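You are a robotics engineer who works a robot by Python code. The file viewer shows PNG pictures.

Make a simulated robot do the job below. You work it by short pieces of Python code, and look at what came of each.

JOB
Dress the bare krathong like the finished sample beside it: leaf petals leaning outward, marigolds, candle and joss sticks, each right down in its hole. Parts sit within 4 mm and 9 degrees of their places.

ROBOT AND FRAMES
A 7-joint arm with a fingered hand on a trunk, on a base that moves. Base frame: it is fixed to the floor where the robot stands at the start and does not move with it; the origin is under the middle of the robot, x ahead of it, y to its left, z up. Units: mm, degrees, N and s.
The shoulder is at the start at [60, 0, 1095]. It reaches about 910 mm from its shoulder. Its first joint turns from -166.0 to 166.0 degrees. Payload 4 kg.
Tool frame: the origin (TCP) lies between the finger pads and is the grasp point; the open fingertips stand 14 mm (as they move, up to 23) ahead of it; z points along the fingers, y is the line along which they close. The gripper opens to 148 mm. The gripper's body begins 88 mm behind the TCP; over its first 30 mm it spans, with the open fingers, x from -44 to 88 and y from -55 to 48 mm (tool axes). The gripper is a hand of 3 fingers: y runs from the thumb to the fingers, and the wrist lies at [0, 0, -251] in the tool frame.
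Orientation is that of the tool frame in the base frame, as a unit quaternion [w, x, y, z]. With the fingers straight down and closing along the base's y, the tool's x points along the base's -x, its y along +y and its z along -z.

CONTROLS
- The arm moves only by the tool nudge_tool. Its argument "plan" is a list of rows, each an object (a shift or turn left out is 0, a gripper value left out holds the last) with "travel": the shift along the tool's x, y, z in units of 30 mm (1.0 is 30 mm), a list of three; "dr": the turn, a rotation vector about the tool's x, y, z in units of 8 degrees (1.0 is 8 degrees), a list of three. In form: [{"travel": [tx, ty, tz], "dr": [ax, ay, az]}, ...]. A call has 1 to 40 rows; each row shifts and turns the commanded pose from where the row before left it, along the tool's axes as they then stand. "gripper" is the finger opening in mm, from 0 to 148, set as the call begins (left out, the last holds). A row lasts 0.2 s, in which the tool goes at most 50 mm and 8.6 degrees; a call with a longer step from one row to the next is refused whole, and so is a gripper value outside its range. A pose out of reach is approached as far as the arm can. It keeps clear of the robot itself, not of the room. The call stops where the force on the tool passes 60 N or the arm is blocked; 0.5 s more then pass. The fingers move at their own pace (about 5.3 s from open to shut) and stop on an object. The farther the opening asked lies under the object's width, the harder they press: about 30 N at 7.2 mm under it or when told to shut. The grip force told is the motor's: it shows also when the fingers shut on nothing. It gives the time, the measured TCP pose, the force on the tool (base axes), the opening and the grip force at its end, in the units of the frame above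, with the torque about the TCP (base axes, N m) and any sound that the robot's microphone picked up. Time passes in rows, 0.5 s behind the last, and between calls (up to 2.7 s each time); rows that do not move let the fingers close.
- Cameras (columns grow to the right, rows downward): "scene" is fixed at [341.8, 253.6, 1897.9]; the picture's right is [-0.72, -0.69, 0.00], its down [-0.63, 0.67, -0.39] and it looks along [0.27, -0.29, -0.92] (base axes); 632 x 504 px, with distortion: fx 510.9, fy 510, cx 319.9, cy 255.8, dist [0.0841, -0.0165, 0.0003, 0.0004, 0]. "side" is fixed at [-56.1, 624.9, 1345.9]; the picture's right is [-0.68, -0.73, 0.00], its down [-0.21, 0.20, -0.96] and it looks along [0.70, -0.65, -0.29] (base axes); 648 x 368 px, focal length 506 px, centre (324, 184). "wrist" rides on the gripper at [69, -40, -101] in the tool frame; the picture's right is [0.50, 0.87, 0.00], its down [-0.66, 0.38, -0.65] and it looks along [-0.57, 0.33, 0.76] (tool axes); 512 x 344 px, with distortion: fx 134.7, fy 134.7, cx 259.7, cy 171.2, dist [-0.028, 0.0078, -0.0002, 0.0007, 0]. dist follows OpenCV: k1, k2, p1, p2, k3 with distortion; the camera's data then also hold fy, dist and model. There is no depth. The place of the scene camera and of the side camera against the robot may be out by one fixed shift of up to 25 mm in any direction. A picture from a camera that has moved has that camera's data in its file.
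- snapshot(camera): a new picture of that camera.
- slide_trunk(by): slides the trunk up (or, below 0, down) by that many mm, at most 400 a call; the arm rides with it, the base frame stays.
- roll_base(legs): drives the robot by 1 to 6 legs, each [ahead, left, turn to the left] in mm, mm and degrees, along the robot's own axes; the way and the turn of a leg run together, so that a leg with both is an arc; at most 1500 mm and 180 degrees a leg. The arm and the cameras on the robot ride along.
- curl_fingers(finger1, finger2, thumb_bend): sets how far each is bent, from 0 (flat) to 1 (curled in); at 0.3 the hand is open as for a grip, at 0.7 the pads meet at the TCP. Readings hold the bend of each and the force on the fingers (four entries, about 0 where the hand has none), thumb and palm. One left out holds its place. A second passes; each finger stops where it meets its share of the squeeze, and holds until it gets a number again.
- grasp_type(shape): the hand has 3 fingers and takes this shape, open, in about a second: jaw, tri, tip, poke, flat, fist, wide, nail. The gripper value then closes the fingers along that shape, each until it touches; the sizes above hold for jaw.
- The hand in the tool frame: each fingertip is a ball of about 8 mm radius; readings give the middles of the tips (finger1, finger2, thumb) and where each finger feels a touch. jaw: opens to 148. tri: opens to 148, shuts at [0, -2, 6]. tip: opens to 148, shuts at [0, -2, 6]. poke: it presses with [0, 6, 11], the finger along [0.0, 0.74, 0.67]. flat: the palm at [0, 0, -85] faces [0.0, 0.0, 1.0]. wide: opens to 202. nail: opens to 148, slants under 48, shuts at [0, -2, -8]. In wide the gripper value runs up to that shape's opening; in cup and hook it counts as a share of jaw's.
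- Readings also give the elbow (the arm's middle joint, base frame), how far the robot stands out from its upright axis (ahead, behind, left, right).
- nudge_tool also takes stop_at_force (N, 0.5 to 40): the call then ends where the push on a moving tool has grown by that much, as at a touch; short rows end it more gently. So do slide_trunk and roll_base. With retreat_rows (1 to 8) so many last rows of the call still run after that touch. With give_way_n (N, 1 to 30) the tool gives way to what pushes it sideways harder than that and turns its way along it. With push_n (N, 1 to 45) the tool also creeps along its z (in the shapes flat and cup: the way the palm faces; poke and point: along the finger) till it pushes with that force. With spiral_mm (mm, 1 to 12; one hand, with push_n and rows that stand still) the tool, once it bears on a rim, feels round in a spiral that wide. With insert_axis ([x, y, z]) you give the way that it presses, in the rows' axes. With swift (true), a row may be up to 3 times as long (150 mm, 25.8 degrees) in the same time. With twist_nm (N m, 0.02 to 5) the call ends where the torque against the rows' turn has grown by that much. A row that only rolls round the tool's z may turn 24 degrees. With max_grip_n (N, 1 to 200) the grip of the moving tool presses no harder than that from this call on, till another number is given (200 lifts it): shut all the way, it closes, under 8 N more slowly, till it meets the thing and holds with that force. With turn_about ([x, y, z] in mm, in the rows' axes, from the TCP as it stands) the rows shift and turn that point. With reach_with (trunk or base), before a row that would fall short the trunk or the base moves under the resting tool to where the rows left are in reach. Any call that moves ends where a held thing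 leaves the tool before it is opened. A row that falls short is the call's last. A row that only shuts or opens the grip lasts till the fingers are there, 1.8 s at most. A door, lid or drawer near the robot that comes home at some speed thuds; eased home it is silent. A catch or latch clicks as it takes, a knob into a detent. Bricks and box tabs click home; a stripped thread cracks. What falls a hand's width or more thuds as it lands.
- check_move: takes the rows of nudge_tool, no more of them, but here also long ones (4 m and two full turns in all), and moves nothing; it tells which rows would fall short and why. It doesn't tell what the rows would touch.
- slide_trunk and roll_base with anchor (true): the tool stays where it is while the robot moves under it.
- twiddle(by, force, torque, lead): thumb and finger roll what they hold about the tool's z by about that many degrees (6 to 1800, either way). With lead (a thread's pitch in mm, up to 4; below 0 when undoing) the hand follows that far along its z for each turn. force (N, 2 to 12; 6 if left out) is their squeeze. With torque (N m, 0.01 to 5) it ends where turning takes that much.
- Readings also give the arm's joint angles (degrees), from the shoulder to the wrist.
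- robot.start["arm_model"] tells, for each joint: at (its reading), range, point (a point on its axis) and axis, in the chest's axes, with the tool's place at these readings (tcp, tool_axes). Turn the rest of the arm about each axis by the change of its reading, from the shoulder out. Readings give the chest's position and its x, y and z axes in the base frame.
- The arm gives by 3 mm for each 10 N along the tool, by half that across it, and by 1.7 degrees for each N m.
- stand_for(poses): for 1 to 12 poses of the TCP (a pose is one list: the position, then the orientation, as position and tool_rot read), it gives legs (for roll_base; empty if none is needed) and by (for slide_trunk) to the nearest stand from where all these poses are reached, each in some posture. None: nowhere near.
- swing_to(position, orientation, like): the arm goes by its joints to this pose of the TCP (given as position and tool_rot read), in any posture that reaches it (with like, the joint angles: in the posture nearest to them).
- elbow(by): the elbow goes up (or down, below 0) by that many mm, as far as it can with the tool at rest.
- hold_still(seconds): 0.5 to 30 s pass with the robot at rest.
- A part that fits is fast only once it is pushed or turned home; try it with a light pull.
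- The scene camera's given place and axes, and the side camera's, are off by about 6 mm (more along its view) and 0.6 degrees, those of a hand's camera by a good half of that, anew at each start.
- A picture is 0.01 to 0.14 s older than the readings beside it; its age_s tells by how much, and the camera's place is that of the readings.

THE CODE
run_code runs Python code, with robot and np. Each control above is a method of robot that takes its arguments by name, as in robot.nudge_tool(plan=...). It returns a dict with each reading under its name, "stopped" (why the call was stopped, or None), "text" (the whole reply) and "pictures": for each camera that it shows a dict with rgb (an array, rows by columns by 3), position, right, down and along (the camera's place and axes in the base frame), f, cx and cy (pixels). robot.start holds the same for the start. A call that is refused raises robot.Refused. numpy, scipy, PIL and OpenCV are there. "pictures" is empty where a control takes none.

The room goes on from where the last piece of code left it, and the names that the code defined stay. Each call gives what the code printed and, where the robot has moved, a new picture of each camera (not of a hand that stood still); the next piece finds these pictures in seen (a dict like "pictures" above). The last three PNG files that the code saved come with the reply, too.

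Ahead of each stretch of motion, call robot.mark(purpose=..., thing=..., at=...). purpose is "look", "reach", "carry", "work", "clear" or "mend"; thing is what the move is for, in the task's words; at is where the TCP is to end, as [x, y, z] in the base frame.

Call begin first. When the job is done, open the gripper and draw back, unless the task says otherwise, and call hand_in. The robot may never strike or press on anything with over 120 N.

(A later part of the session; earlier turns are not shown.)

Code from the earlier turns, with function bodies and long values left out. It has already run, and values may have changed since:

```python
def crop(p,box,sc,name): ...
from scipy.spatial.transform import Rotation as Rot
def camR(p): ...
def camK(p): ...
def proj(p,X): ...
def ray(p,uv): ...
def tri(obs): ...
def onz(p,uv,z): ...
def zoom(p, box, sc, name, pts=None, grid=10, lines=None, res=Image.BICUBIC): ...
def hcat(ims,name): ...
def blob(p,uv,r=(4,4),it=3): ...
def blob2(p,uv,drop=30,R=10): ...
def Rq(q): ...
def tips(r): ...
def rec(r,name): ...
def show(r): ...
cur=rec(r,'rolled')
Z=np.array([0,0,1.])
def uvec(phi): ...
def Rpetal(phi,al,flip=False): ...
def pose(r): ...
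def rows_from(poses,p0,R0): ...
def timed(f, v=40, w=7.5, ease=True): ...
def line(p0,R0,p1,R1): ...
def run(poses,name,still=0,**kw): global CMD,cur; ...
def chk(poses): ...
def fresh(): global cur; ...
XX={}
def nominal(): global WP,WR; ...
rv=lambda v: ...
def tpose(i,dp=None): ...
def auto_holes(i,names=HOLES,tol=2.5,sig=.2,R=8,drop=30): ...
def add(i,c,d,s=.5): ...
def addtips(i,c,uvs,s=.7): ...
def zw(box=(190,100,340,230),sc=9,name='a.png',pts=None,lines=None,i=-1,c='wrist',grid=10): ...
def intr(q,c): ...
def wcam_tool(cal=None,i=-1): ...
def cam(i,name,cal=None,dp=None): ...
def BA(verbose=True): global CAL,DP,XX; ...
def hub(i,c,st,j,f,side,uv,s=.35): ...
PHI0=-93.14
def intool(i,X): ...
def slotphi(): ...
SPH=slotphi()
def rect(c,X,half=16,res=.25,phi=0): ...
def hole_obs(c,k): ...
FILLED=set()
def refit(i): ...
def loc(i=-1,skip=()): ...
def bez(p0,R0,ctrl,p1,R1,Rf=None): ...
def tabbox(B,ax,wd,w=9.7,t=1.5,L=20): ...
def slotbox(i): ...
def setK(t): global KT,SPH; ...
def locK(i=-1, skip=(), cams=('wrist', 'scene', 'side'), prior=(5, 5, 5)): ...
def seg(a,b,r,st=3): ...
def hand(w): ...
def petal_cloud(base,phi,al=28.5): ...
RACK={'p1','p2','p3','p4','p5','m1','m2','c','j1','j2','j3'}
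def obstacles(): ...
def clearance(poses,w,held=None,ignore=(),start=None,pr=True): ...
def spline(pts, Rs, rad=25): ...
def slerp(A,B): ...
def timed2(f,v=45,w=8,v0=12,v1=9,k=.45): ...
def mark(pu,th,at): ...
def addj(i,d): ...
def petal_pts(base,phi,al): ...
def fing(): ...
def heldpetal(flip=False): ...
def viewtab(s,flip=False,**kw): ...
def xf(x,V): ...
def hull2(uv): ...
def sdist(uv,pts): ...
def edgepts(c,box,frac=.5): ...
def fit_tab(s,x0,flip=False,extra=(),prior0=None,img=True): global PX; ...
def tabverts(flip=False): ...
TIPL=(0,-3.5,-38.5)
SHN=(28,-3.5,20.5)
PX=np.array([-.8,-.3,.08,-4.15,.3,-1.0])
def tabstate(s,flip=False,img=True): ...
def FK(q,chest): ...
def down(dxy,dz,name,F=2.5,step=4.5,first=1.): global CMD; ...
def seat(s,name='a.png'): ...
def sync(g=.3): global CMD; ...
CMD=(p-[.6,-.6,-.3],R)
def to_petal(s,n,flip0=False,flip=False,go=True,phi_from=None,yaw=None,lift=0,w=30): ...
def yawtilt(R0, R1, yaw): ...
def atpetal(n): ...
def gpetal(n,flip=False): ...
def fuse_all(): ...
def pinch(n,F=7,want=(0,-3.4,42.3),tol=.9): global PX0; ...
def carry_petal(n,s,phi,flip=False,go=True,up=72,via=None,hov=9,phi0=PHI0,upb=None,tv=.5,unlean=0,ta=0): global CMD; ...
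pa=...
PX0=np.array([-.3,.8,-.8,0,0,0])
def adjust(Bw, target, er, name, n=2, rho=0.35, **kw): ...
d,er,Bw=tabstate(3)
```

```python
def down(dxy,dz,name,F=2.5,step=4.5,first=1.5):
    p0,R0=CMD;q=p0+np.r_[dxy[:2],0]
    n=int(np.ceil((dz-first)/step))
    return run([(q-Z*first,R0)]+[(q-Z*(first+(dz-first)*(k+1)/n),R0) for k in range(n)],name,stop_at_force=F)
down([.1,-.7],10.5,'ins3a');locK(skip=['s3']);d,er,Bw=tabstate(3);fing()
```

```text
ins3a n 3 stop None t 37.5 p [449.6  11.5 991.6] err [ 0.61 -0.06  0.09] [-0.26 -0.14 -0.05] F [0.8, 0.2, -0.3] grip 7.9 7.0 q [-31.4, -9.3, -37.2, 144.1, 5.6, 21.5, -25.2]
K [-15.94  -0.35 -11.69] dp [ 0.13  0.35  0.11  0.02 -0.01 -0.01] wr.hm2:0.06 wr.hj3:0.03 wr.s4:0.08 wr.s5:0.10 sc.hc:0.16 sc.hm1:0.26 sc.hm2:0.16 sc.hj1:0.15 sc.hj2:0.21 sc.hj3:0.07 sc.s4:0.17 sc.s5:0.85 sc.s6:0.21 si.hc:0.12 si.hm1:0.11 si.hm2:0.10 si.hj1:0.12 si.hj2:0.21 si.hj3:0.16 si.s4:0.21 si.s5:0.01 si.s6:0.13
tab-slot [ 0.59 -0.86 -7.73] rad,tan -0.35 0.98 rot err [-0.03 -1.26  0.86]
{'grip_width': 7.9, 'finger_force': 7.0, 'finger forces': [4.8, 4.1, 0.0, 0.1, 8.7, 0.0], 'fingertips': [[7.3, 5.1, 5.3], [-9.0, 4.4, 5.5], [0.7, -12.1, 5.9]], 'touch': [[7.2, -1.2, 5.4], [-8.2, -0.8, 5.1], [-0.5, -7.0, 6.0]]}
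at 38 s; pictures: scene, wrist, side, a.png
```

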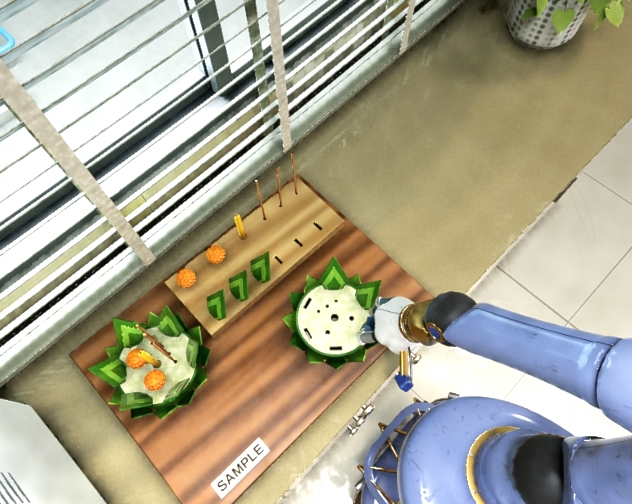

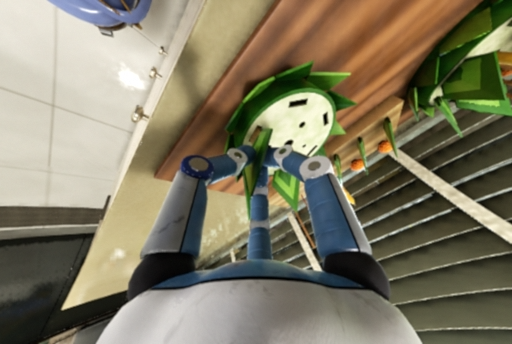

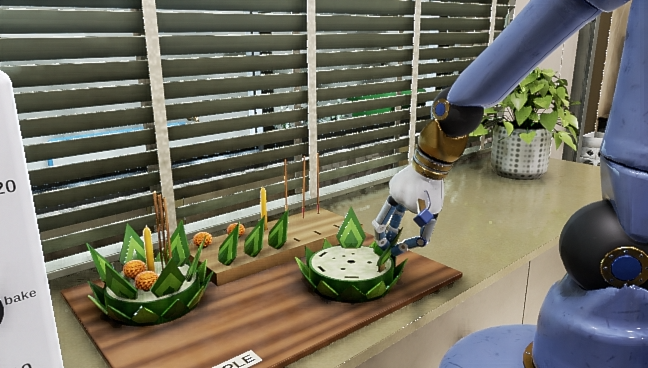

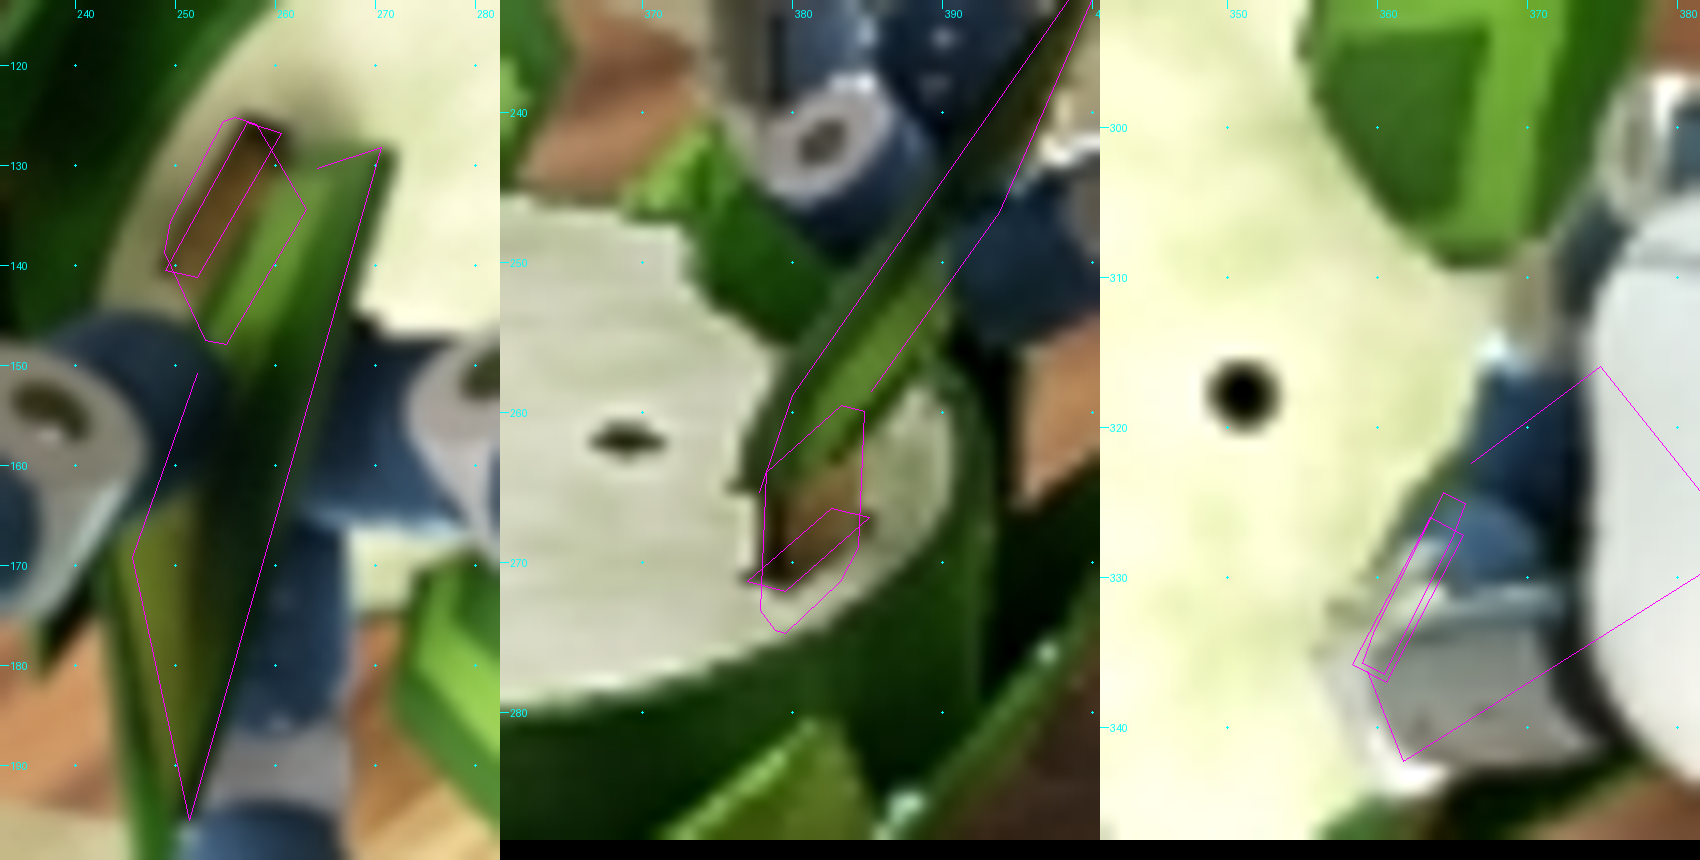

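```python
def finish(s,d,flip=False,depth=19.8):
    down(-d[:2]*.5,depth+d[2],'ins%db'%s,first=4);locK(skip=['s%d'%s]);d,er,Bw=tabstate(s,flip,img=False)
    if d[2]>-17.5: print('not down');return
    mark('clear','leaf petal',CMD[0]-CMD[1][:,2]*60)
    run([],'open%d'%s,still=1,gripper=30);FILLED.add('s%d'%s);locK();sync();seat(s)
finish(3,d)
to_petal(3,3,go=False,lift=15)
```

```text
ins3b n 3 stop None t 38.5 p [447.9  12.4 980.7] err [-0.8   0.4   1.26] [-0.26 -0.14 -0.05] F [0.4, -0.4, 0.1] grip 7.9 6.9 q [-33.3, -7.5, -39.5, 145.3, 9.3, 18.9, -28.9]
K [-15.94  -0.38 -11.65] dp [ 0.25  0.57  0.07  0.01  0.   -0.01] wr.hm2:0.05 wr.hj3:0.11 wr.s4:0.18 wr.s5:0.16 sc.hc:0.17 sc.hm1:0.29 sc.hm2:0.19 sc.hj1:0.17 sc.hj2:0.21 sc.hj3:0.07 sc.s4:0.18 sc.s5:0.92 sc.s6:0.20 si.hc:0.13 si.hm1:0.12 si.hm2:0.11 si.hj1:0.11 si.hj2:0.19 si.hj3:0.16 si.s4:0.20 si.s5:0.03 si.s6:0.12
tab-slot [ -0.49   0.06 -19.24] rad,tan 0.46 -0.18 rot err [ 0.   -1.23  0.73]
open3 n 1 stop None t 39.9 p [448.2  12.3 980.7] err [-0.5   0.3   1.26] [-0.26 -0.14 -0.05] F [0.3, -0.5, 0.2] grip 30.6 0.0 q [-33.3, -7.5, -39.6, 145.2, 9.3, 18.9, -28.9]
K [-15.92  -0.36 -11.66] dp [ 0.12  0.61 -0.07  0.01  0.   -0.  ] wr.hm2:0.07 wr.hj1:0.09 wr.s4:0.11 wr.s5:0.12 sc.hc:0.16 sc.hm1:0.28 sc.hm2:0.15 sc.hj1:0.17 sc.hj2:0.21 sc.hj3:0.08 sc.s4:0.15 sc.s5:0.91 sc.s6:0.19 si.hc:0.11 si.hm1:0.12 si.hm2:0.10 si.hj1:0.11 si.hj2:0.16 si.hj3:0.15 si.s4:0.20 si.s5:0.01 si.s6:0.11
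clear 3 {'s3': (5.9, 0), 's2': (22.6, 0), 'kr': (10.9, 0)}
clear 14 {'p2': (24.9, 13), 'p3': (5.1, 13), 's1': (15.5, 6), 's3': (2.5, 1), 'rack': (14.6, 13)}
every row is in reach
fingertips at the last pose, as now bent (base frame): [[676.0, 69.0, 965.0], [715.0, 67.0, 965.0], [694.0, 38.0, 948.0]]
at 40 s; pictures: scene, wrist, side, a.png
```

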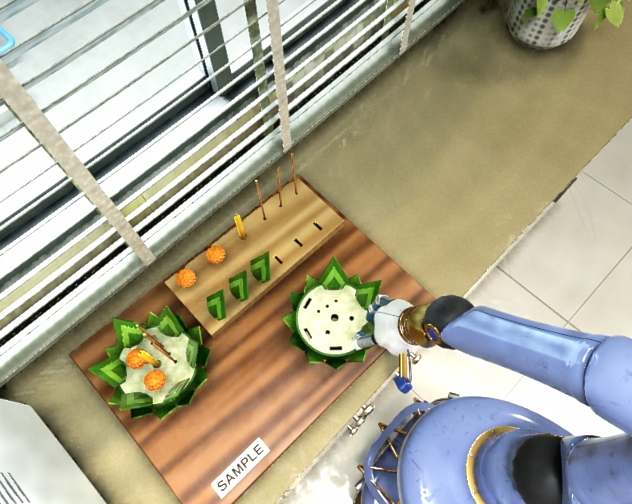

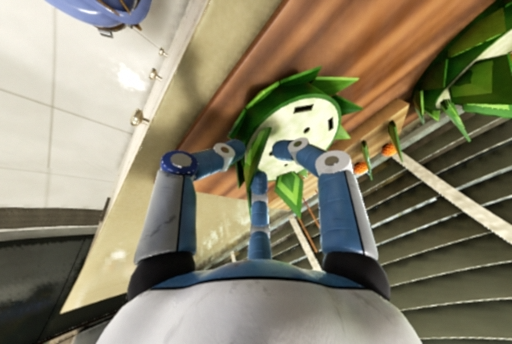

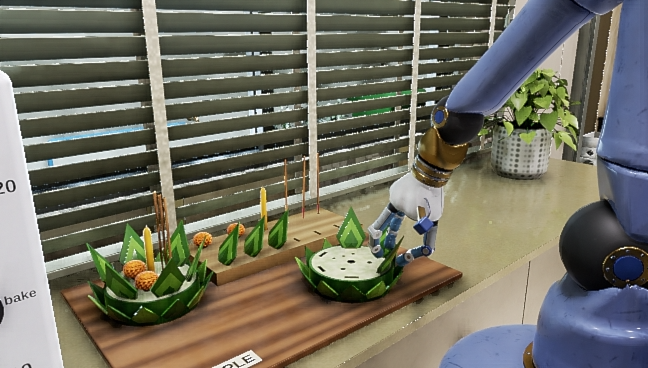

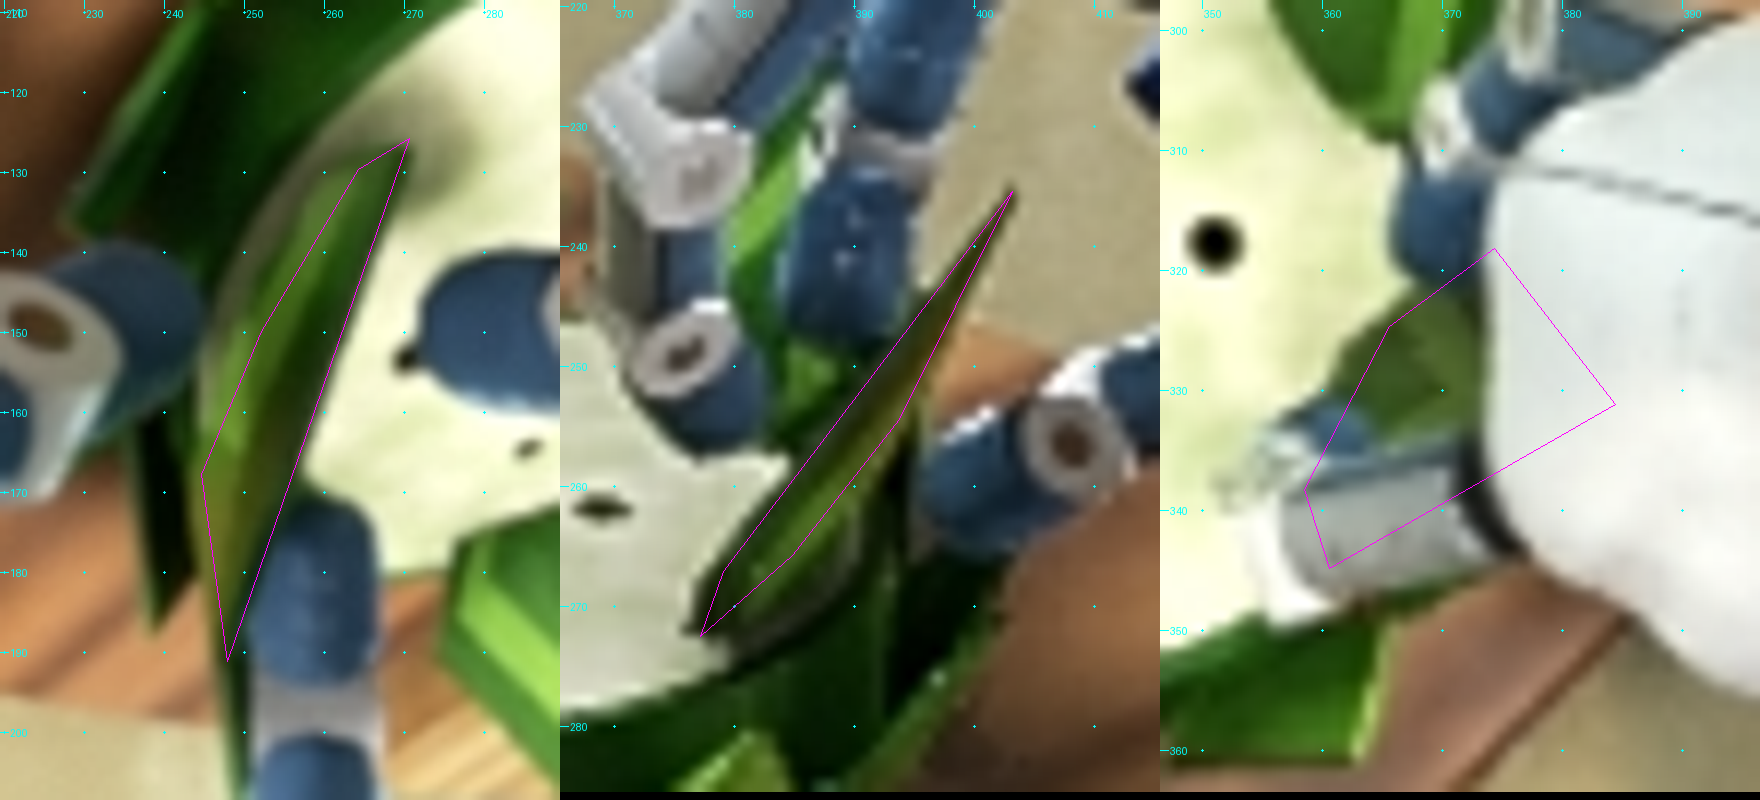

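```python
def leave_petal(s,up=16):
    p0,R0=CMD;m=p0-Rpetal(SPH[s],28)[:,2]*57;q=m+Z*up
    return timed2(spline([p0,m,q],[R0,R0],10),v0=10,v1=25)
def to_petal(s,n,flip=False,go=True,yaw=None,lift=0,w=30,up=18,via=(0,0,0),back=70):
    p1=leave_petal(s,up);q,R0=p1[-1];g,Rg=gpetal(n,flip);pre=g-Rg[:,2]*back
    Rf=slerp(R0,Rg) if yaw is None else yawtilt(R0,Rg,yaw)
    f=spline([q,(q+pre)/2+Z*lift+via,pre,g],[lambda t:Rf(t/2),lambda t:Rf(.5+t/2),Rg],[60,14])
    p2=timed2(f,v0=25,v1=7)
    c1=clearance(p1,w);c2=clearance(p2,w,start=p1[-1])
    if not go or min(v[0] for v in [*c1.values(),*c2.values()])<4: print('not run');chk((p1+p2)[-40:]);return
    mark('clear','leaf petal',q);run(p1,'back%d'%s)
    mark('reach','leaf petal',g)
    for k in range(0,len(p2),40): run(p2[k:k+40],'at%d'%n)
    locK();sync();atpetal(n)
to_petal(3,3,lift=15)
```

```text
clear 4 {'s3': (5.9, 0), 's2': (22.3, 0), 'kr': (10.5, 0)}
clear 14 {'p2': (24.9, 13), 'p3': (5.1, 13), 's1': (18.2, 13), 's3': (15.3, 0), 'rack': (14.6, 13)}
back3 n 4 stop None t 41.1 p [ 421.7    5.2 1046.1] err [-0.96 -0.01 -2.  ] [-0.26 -0.19 -0.06] F [0.1, 0.0, 0.3] grip 30.7 0.2 q [-22.6, -21.8, -26.9, 142.4, -5.0, 34.9, -14.8]
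at3 n 14 stop None t 44.3 p [695.3  54.1 965.6] err [ 0.95 -1.54  1.56] [ 0.08  0.03 -0.28] F [-0.2, 0.6, -0.4] grip 31.1 0.1 q [-11.7, 53.6, -39.0, 67.9, 58.9, 82.2, -120.2]
K [-16.06  -0.37 -11.85] dp [0. 0. 0. 0. 0. 0.] sc.hc:0.10 sc.hm1:0.19 sc.hm2:0.18 sc.hj1:0.03 sc.hj2:0.17 sc.hj3:0.07 sc.s4:0.21 sc.s5:0.87 sc.s6:0.27 si.hc:0.07 si.hm1:0.24 si.hm2:0.11 si.hj1:0.19 si.hj2:0.16 si.hj3:0.23 si.s4:0.21 si.s5:0.04 si.s6:0.17
[[  2.43  -2.57  42.82]
 [  1.26  -2.41 -36.95]]
at 44 s; pictures: scene, wrist, side, a.png
```

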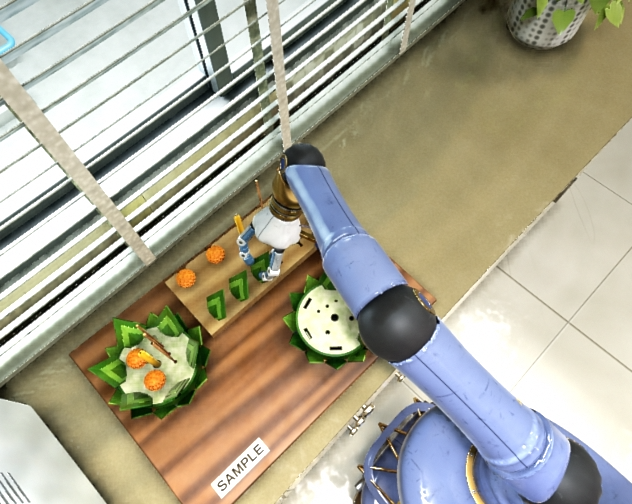

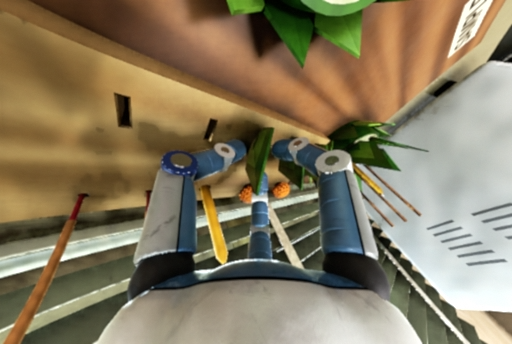

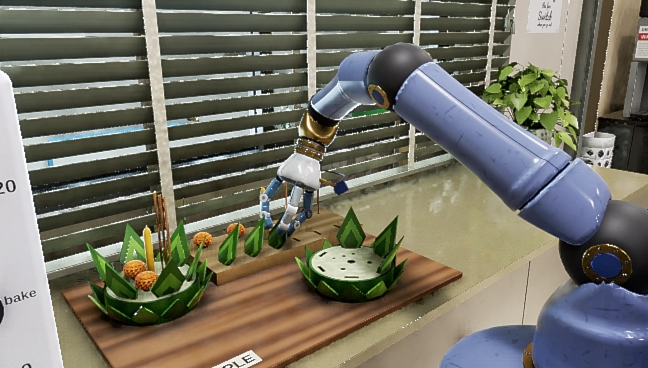

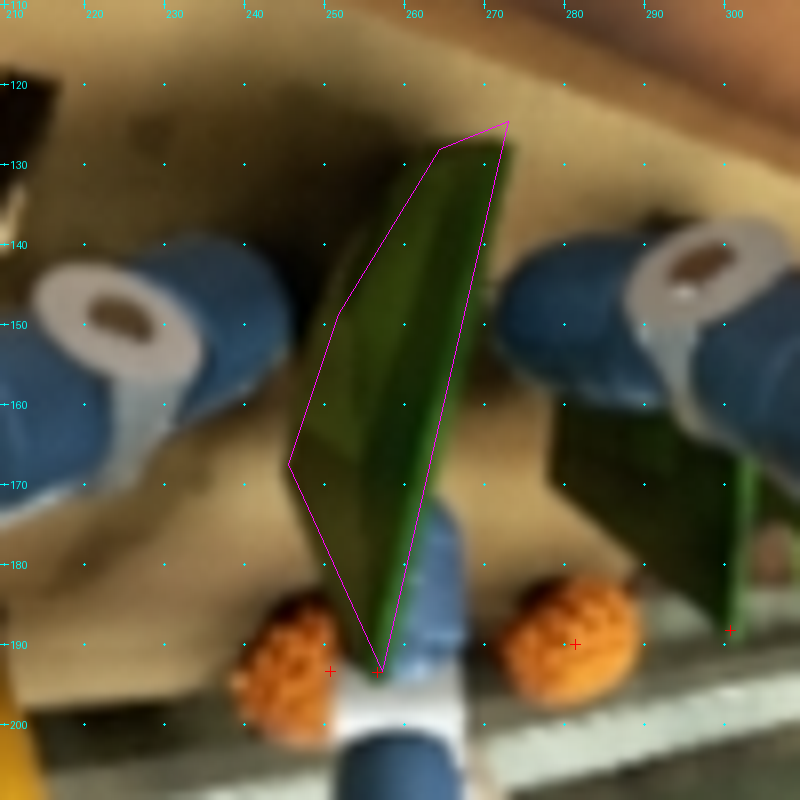

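```python
pinch(3,want=(1.2,-3.2,42.5),tol=1.3)
for via in(None,[0,15,0]): pa=carry_petal(3,4,SPH[4],go=False,via=via)
chk(pa+[(pa[-1][0]-Z*30,pa[-1][1])]);print(PX0)
```

```text
shut3 n 1 stop None t 46.0 p [695.3  54.1 965.9] err [ 0.66 -1.2   1.85] [ 0.06  0.02 -0.2 ] F [0.2, -0.3, -0.1] grip 7.6 6.6 q [-11.7, 53.5, -39.0, 67.9, 58.8, 82.2, -120.1]
{'grip_width': 7.6, 'finger_force': 6.6, 'finger forces': [4.7, 4.0, 0.0, 0.0, 7.3, 0.0], 'fingertips': [[6.5, 6.2, 5.3], [-7.1, 6.7, 3.4], [0.3, -11.3, 6.2]], 'touch': [[5.9, 1.2, 5.0], [-5.2, 1.3, 4.7], [0.6, -5.8, 6.5]]}
K [-16.06  -0.37 -11.85] dp [0. 0. 0. 0. 0. 0.] sc.hc:0.10 sc.hm1:0.19 sc.hm2:0.18 sc.hj1:0.03 sc.hj2:0.17 sc.hj3:0.07 sc.s4:0.21 sc.s5:0.86 sc.s6:0.26 si.hc:0.08 si.hm1:0.25 si.hm2:0.11 si.hj1:0.19 si.hj2:0.16 si.hj3:0.24 si.s4:0.21 si.s5:0.03 si.s6:0.18
[[  2.39  -2.75  43.26]
 [  1.19  -2.63 -36.5 ]]
clear 23 {'p2': (16.3, 3), 's1': (20.8, 0), 's3': (27.3, 22), 'kr': (9.3, 22)}
clear 23 {'p2': (14.7, 3), 's1': (20.8, 0), 's3': (27.3, 22), 'kr': (9.3, 22)}
every row is in reach
fingertips at the last pose, as now bent (base frame): [[477.0, 83.0, 979.0], [467.0, 74.0, 980.0], [462.0, 89.0, 970.0]]
[1.79 0.22 0.76 0.   0.   0.  ]
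at 46 s; pictures: scene, wrist, side, a.png
```

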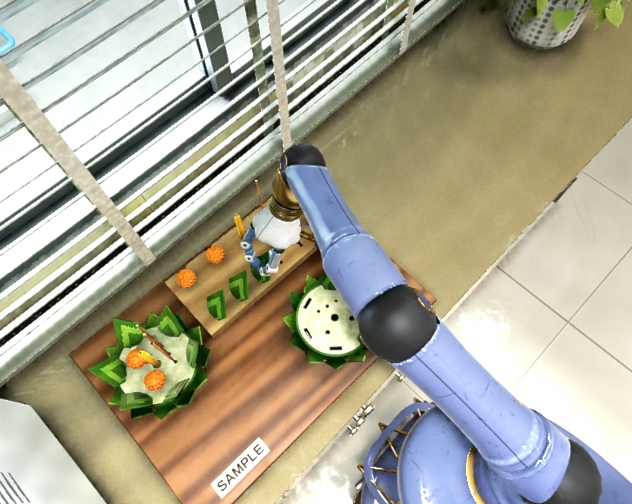

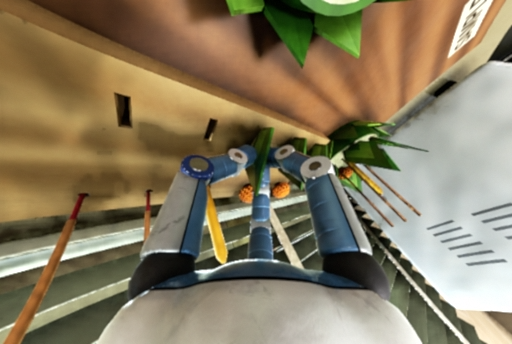

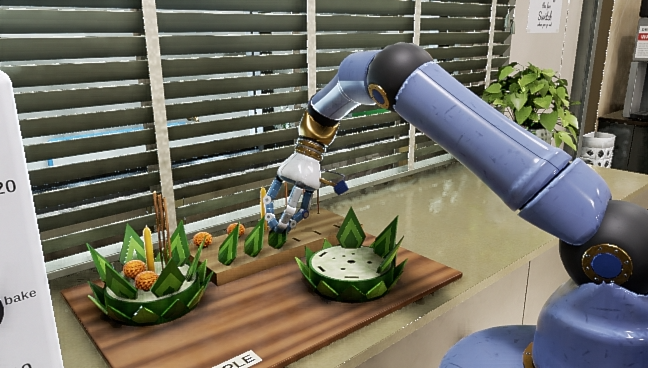

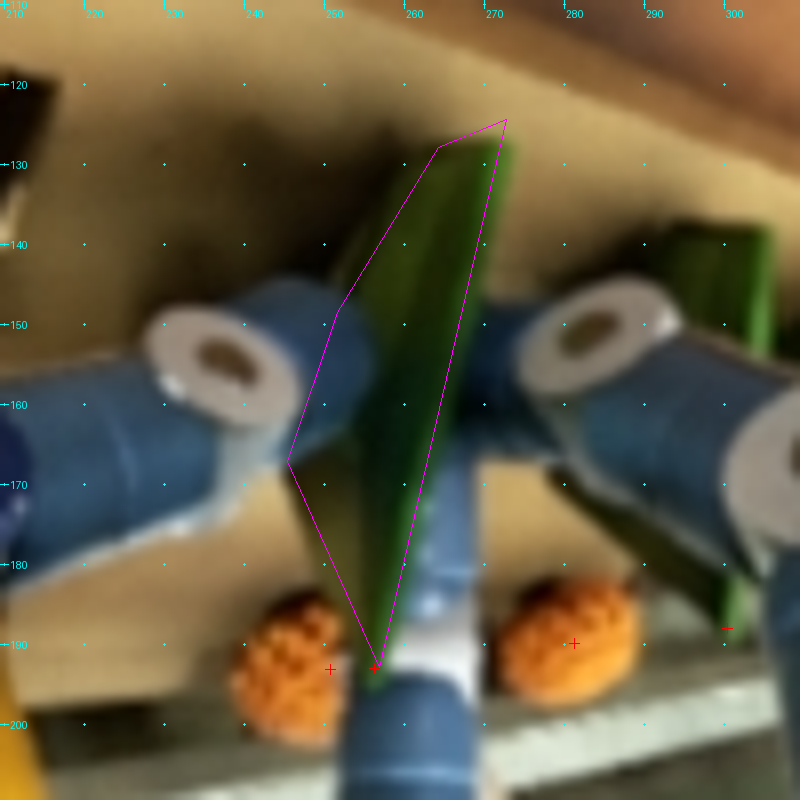

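```python
def carry_petal(n,s,phi,flip=False,go=True,up=72,via=None,hov=9,phi0=PHI0,upb=None,tv=.5,unlean=0,lean=23):
    global CMD
    RACK.discard('p%d'%n);p0,R0=CMD
    R1=Rpetal(phi,lean,flip);h=XX['s%d'%s]+Z*hov-R1@xf(PX0,tabverts(flip)[1])
    E=Rot.from_matrix(Rpetal(phi0,28.3,flip).T@R0).as_rotvec()
    Rf=lambda t:Rpetal(phi0+(phi-phi0)*t,28.3-(28.3-lean)*t-unlean*np.sin(np.pi*t),flip)@Rot.from_rotvec(E*(1-t)).as_matrix()
    a=p0+Z*up+uvec(PHI0)*up*.045;b=np.r_[h[:2],max(h[2]+30,p0[2]+(upb or up))]
    if via is None: f=spline([p0,a,b,h],[R0,Rf,R1],[30,18])
    else: f=spline([p0,a,(a+b)/2+via,b,h],[R0,lambda t:Rf(t*tv),lambda t:Rf(tv+t*(1-tv)),R1],[30,60,18])
    path=timed2(f,v0=8,v1=6,w=8.3)
    clearance(path,1,heldpetal(flip),ignore=['rack'])
    if not go: return path
    mark('carry','leaf petal',h-Z*(hov+19.5))
    for k in range(0,len(path),40): run(path[k:k+40],'hov%d'%s)
    locK(skip=['s%d'%s]);fing()
PX0=np.array([.7,.3,.2,-3,0,0])
carry_petal(3,4,SPH[4])
d,er,Bw=fit_tab(4,PX0,prior0=PX0)
```

```text
clear 23 {'p2': (16.2, 3), 's1': (20.7, 0), 's3': (27.8, 22), 'kr': (7.9, 22)}
hov4 n 23 stop None t 51.1 p [ 466.8   85.3 1010.7] err [-1.1   0.11  1.64] [-0.31 -0.04  0.  ] F [0.2, -0.1, -0.6] grip 8.4 6.9 q [-98.5, 54.5, -102.7, 130.1, 47.8, 53.9, 17.1]
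K [-16.13  -0.32 -11.41] dp [ 0.48  0.76 -0.12  0.04 -0.    0.01] wr.hc:0.17 wr.hj1:0.03 wr.hj2:0.03 wr.hj3:0.21 wr.s5:0.23 wr.s6:0.02 sc.hc:0.26 sc.hm1:0.25 sc.hm2:0.12 sc.hj1:0.12 sc.hj2:0.10 sc.hj3:0.09 sc.s6:0.03 si.hm1:0.05 si.hj3:0.18 si.s5:0.07 si.s6:0.03
{'grip_width': 8.4, 'finger_force': 6.9, 'finger forces': [4.7, 4.2, 0.0, 0.0, 8.8, 0.0], 'fingertips': [[8.3, 5.3, 3.9], [-8.2, 4.1, 4.3], [0.2, -12.6, 5.9]], 'touch': [[7.6, -0.7, 5.6], [-6.5, -0.5, 6.0], [0.4, -7.6, 6.1]]}
x [ 1.02  0.32  0.16 -3.34  0.75  1.15] n 272 rms 0.2 tab-slot [ 0.2   0.64 10.35] rad,tan 0.31 -0.59 rot err [-0.43 -1.86 -1.16]
at 51 s; pictures: scene, wrist, side, a.png
```

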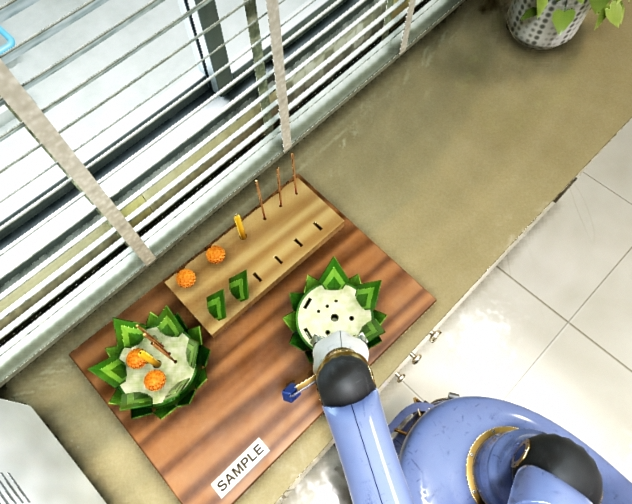

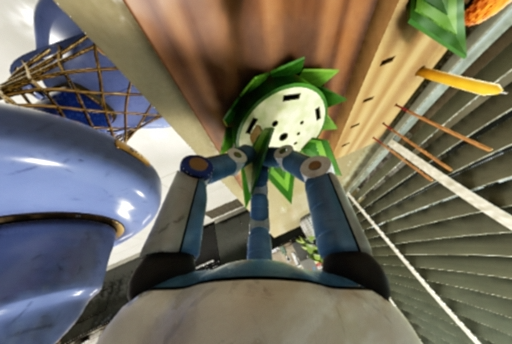

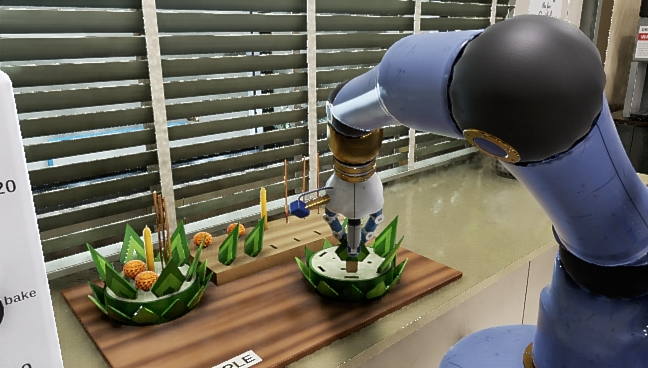

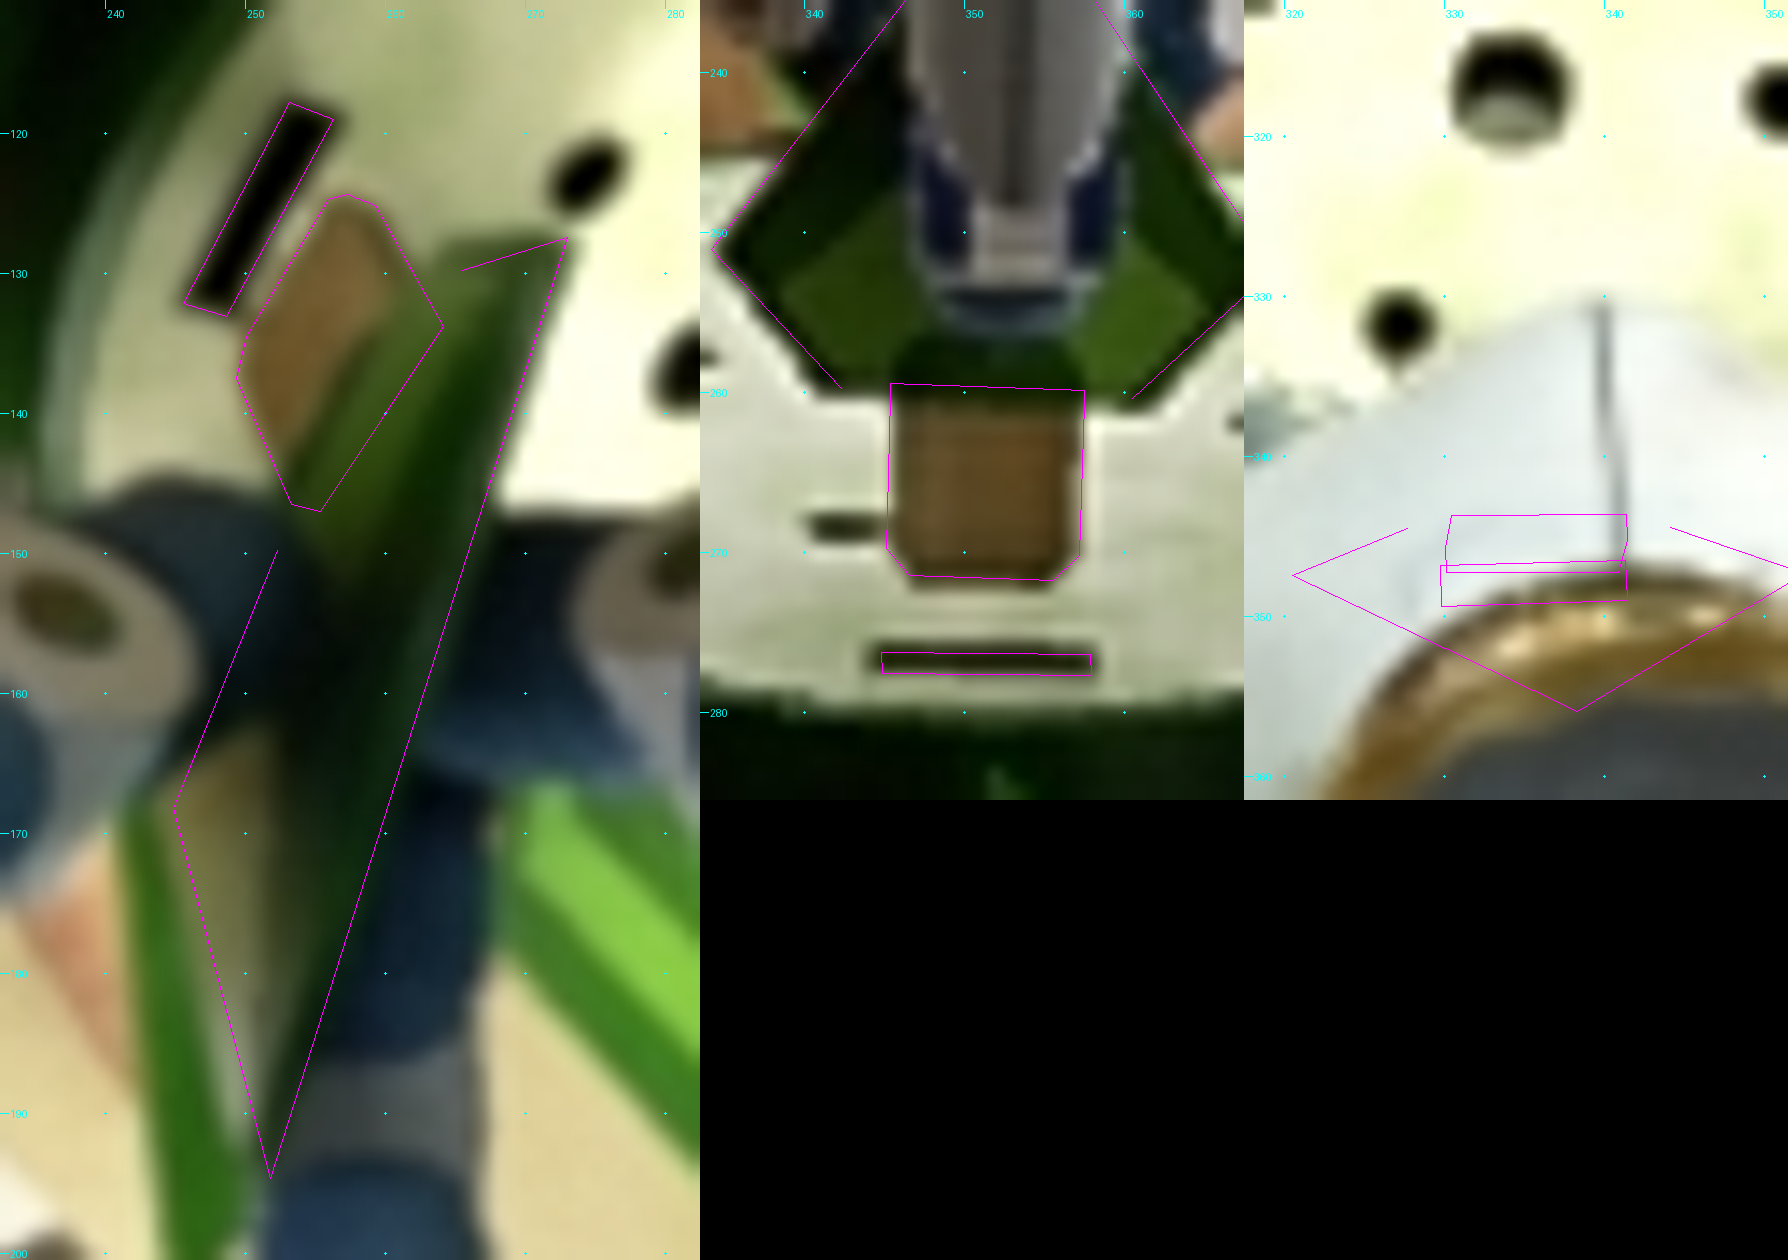

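```python
def enter(s,Bw,er,flip=False,k=.4):
    sync();adjust(Bw,XX['s%d'%s]+Z*3,er*k,'adj%d'%s);locK(skip=['s%d'%s]);d,er,Bw=tabstate(s,flip)
    if abs(d@uvec(SPH[s]))>1.6 or abs(d@uvec(SPH[s]+90))>2.2: print('off');return d
    lag=tpose(-1)[0]-CMD[0]
    down(-(d-.5*lag)[:2]*.8,d[2]+7.5,'ins%da'%s);locK(skip=['s%d'%s]);d,er,Bw=tabstate(s,flip);fing();return d
d=enter(4,Bw,er);print(cur['elbow'])
```

```text
adj4 n 2 stop None t 52.0 p [ 467.2   84.8 1001.9] err [-0.45  0.5  -0.61] [ 0.11 -0.19  0.06] F [-0.2, 0.0, 0.2] grip 8.4 6.5 q [-97.6, 53.8, -101.1, 130.5, 48.6, 52.9, 16.2]
K [-16.17  -0.33 -11.3 ] dp [ 0.76  0.55 -0.32  0.05 -0.01 -0.  ] wr.hj1:0.02 wr.hj2:0.10 wr.hj3:0.19 wr.s5:0.23 wr.s6:0.14 sc.hc:0.28 sc.hm1:0.27 sc.hm2:0.18 sc.hj1:0.13 sc.hj2:0.08 sc.hj3:0.13 sc.s6:0.06 si.s5:0.15 si.s6:0.01
tab-slot [0.54 1.15 1.75] rad,tan 0.43 -1.19 rot err [ 0.14 -1.28 -0.76]
ins4a n 3 stop None t 52.9 p [468.6  84.1 994.1] err [1.54 0.46 0.83] [ 0.11 -0.19  0.06] F [-0.4, 0.0, -0.1] grip 8.4 6.3 q [-97.0, 53.7, -99.6, 131.2, 49.7, 51.4, 15.7]
K [-16.15  -0.3  -11.43] dp [ 0.95  0.08  0.09  0.01 -0.   -0.  ] wr.hm2:0.23 wr.hj2:0.06 wr.hj3:0.16 wr.s5:0.17 wr.s6:0.11 sc.hc:0.27 sc.hm1:0.22 sc.hm2:0.21 sc.hj1:0.11 sc.hj2:0.08 sc.hj3:0.10 sc.s6:0.03 si.s5:0.09 si.s6:0.04
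tab-slot [ 0.99 -0.41 -6.91] rad,tan -0.99 -0.4 rot err [ 0.07 -1.3  -0.64]
{'grip_width': 8.4, 'finger_force': 6.3, 'finger forces': [4.8, 4.2, 0.0, 0.0, 8.7, 0.0], 'fingertips': [[8.3, 5.3, 3.9], [-8.2, 4.1, 4.3], [0.2, -12.6, 5.9]], 'touch': [[6.8, -1.0, 5.3], [-6.4, -0.8, 6.0], [-0.5, -6.8, 6.5]]}
[115.5, 290.2, 1301.6]
at 53 s; pictures: scene, wrist, side, a.png
```

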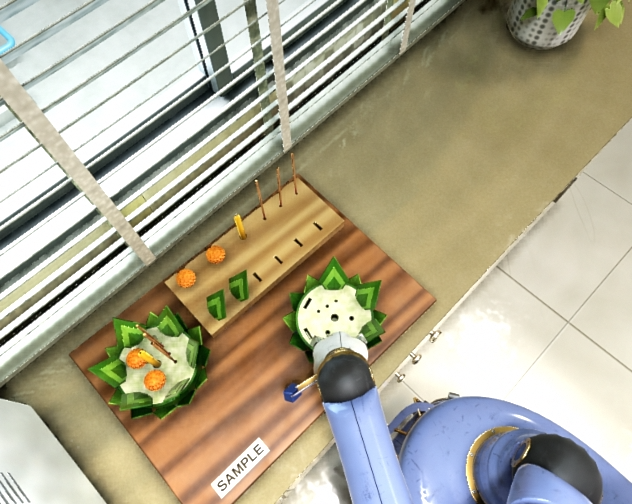

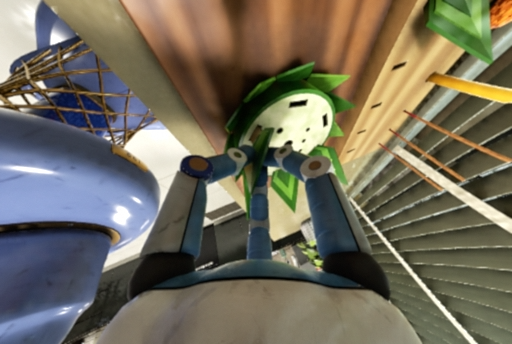

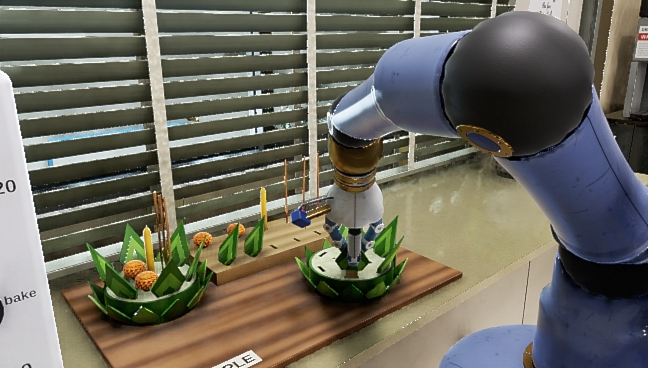

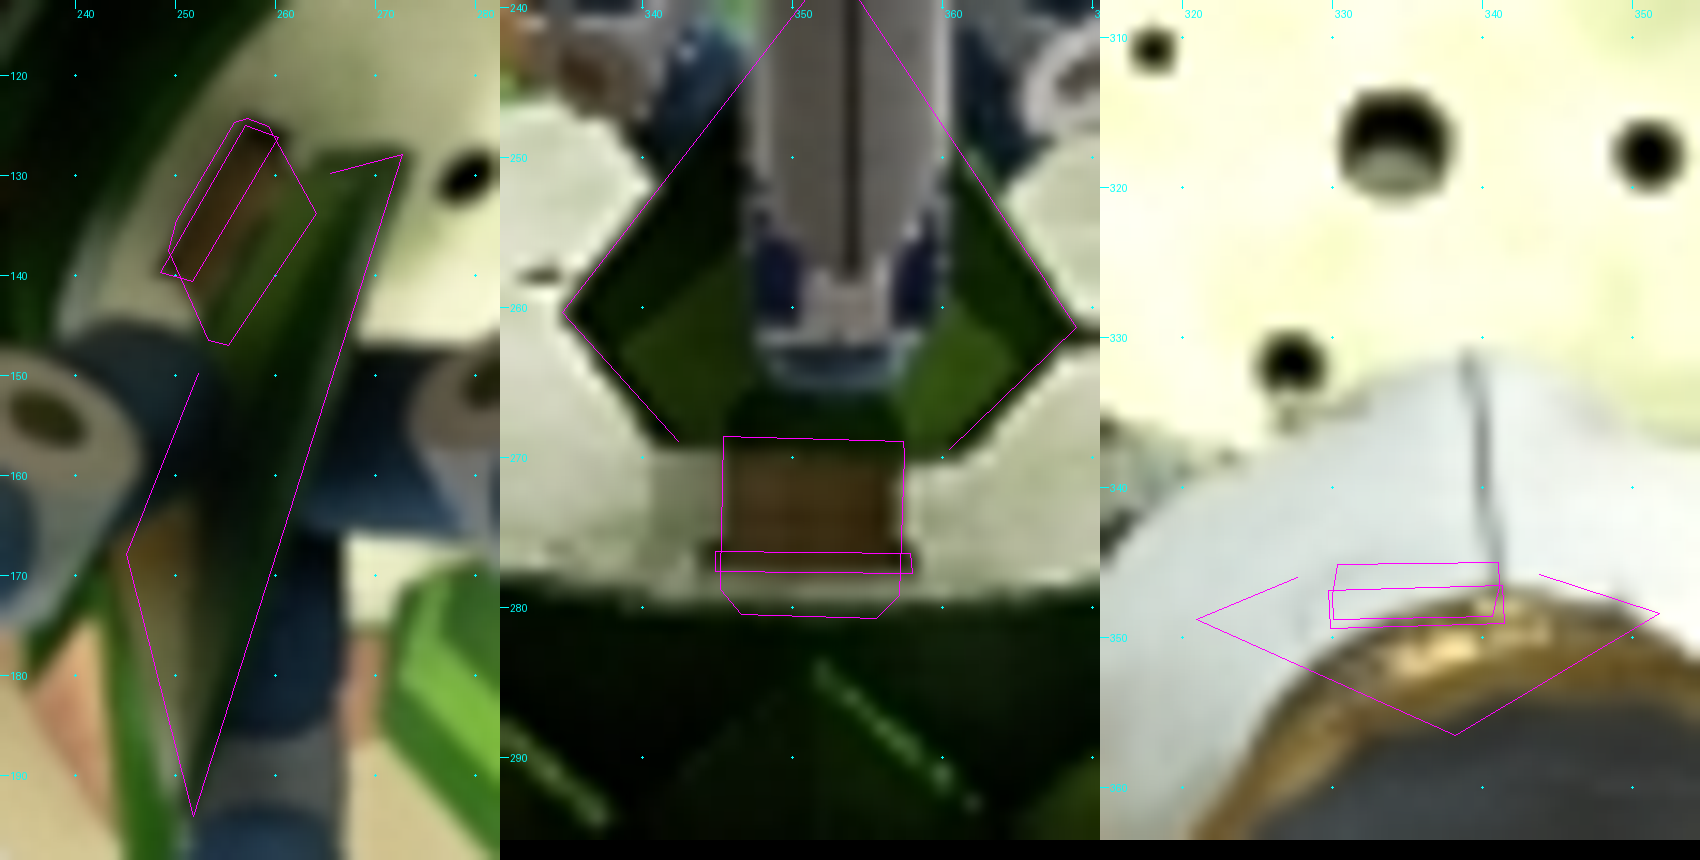

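```python
finish(4,d,depth=19.2)
to_petal(4,2,go=False,lift=15,yaw=132)
```

```text
ins4b n 3 stop None t 53.9 p [466.7  84.4 978.7] err [ 0.14  0.55 -2.28] [ 0.11 -0.19  0.06] F [0.2, 0.1, 0.6] grip 8.4 7.3 q [-96.4, 53.8, -97.3, 132.4, 51.4, 49.3, 15.3]
K [-16.04  -0.3  -11.69] dp [ 1.38  0.23  0.25  0.02 -0.03  0.  ] wr.hm2:0.14 wr.hj2:0.11 wr.hj3:0.16 wr.s5:0.16 wr.s6:0.13 sc.hc:0.23 sc.hm1:0.20 sc.hm2:0.19 sc.hj1:0.11 sc.hj2:0.15 sc.hj3:0.02 sc.s5:0.92 sc.s6:0.18 si.hj3:0.03 si.s5:0.03 si.s6:0.10
tab-slot [ -0.19  -0.16 -20.37] rad,tan 0.02 0.25 rot err [ 0.02 -1.36 -0.42]
open4 n 1 stop None t 55.3 p [466.7  84.4 978.9] err [ 0.14  0.55 -2.08] [ 0.11 -0.19  0.06] F [0.7, 0.9, 0.5] grip 29.5 0.0 q [-96.5, 53.8, -97.3, 132.4, 51.4, 49.3, 15.2]
K [-16.14  -0.33 -11.39] dp [ 1.36  0.17  0.36  0.02 -0.02  0.  ] wr.hm1:0.08 wr.hj3:0.15 wr.s5:0.24 wr.s6:0.03 sc.hc:0.28 sc.hm1:0.25 sc.hm2:0.29 sc.hj1:0.11 sc.hj2:0.10 sc.hj3:0.10 sc.s6:0.05 si.s5:0.08 si.s6:0.03
clear 4 {'s3': (21.8, 0), 's4': (6.6, 0), 'kr': (11.6, 0)}
clear 22 {'p2': (5.1, 21), 'p1': (24.8, 21), 's4': (18.8, 1), 'rack': (14.6, 21)}
not run
every row is in reach
fingertips at the last pose, as now bent (base frame): [[679.0, 125.0, 964.0], [717.0, 122.0, 965.0], [697.0, 94.0, 948.0]]
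at 55 s; pictures: scene, wrist, side, a.png
```

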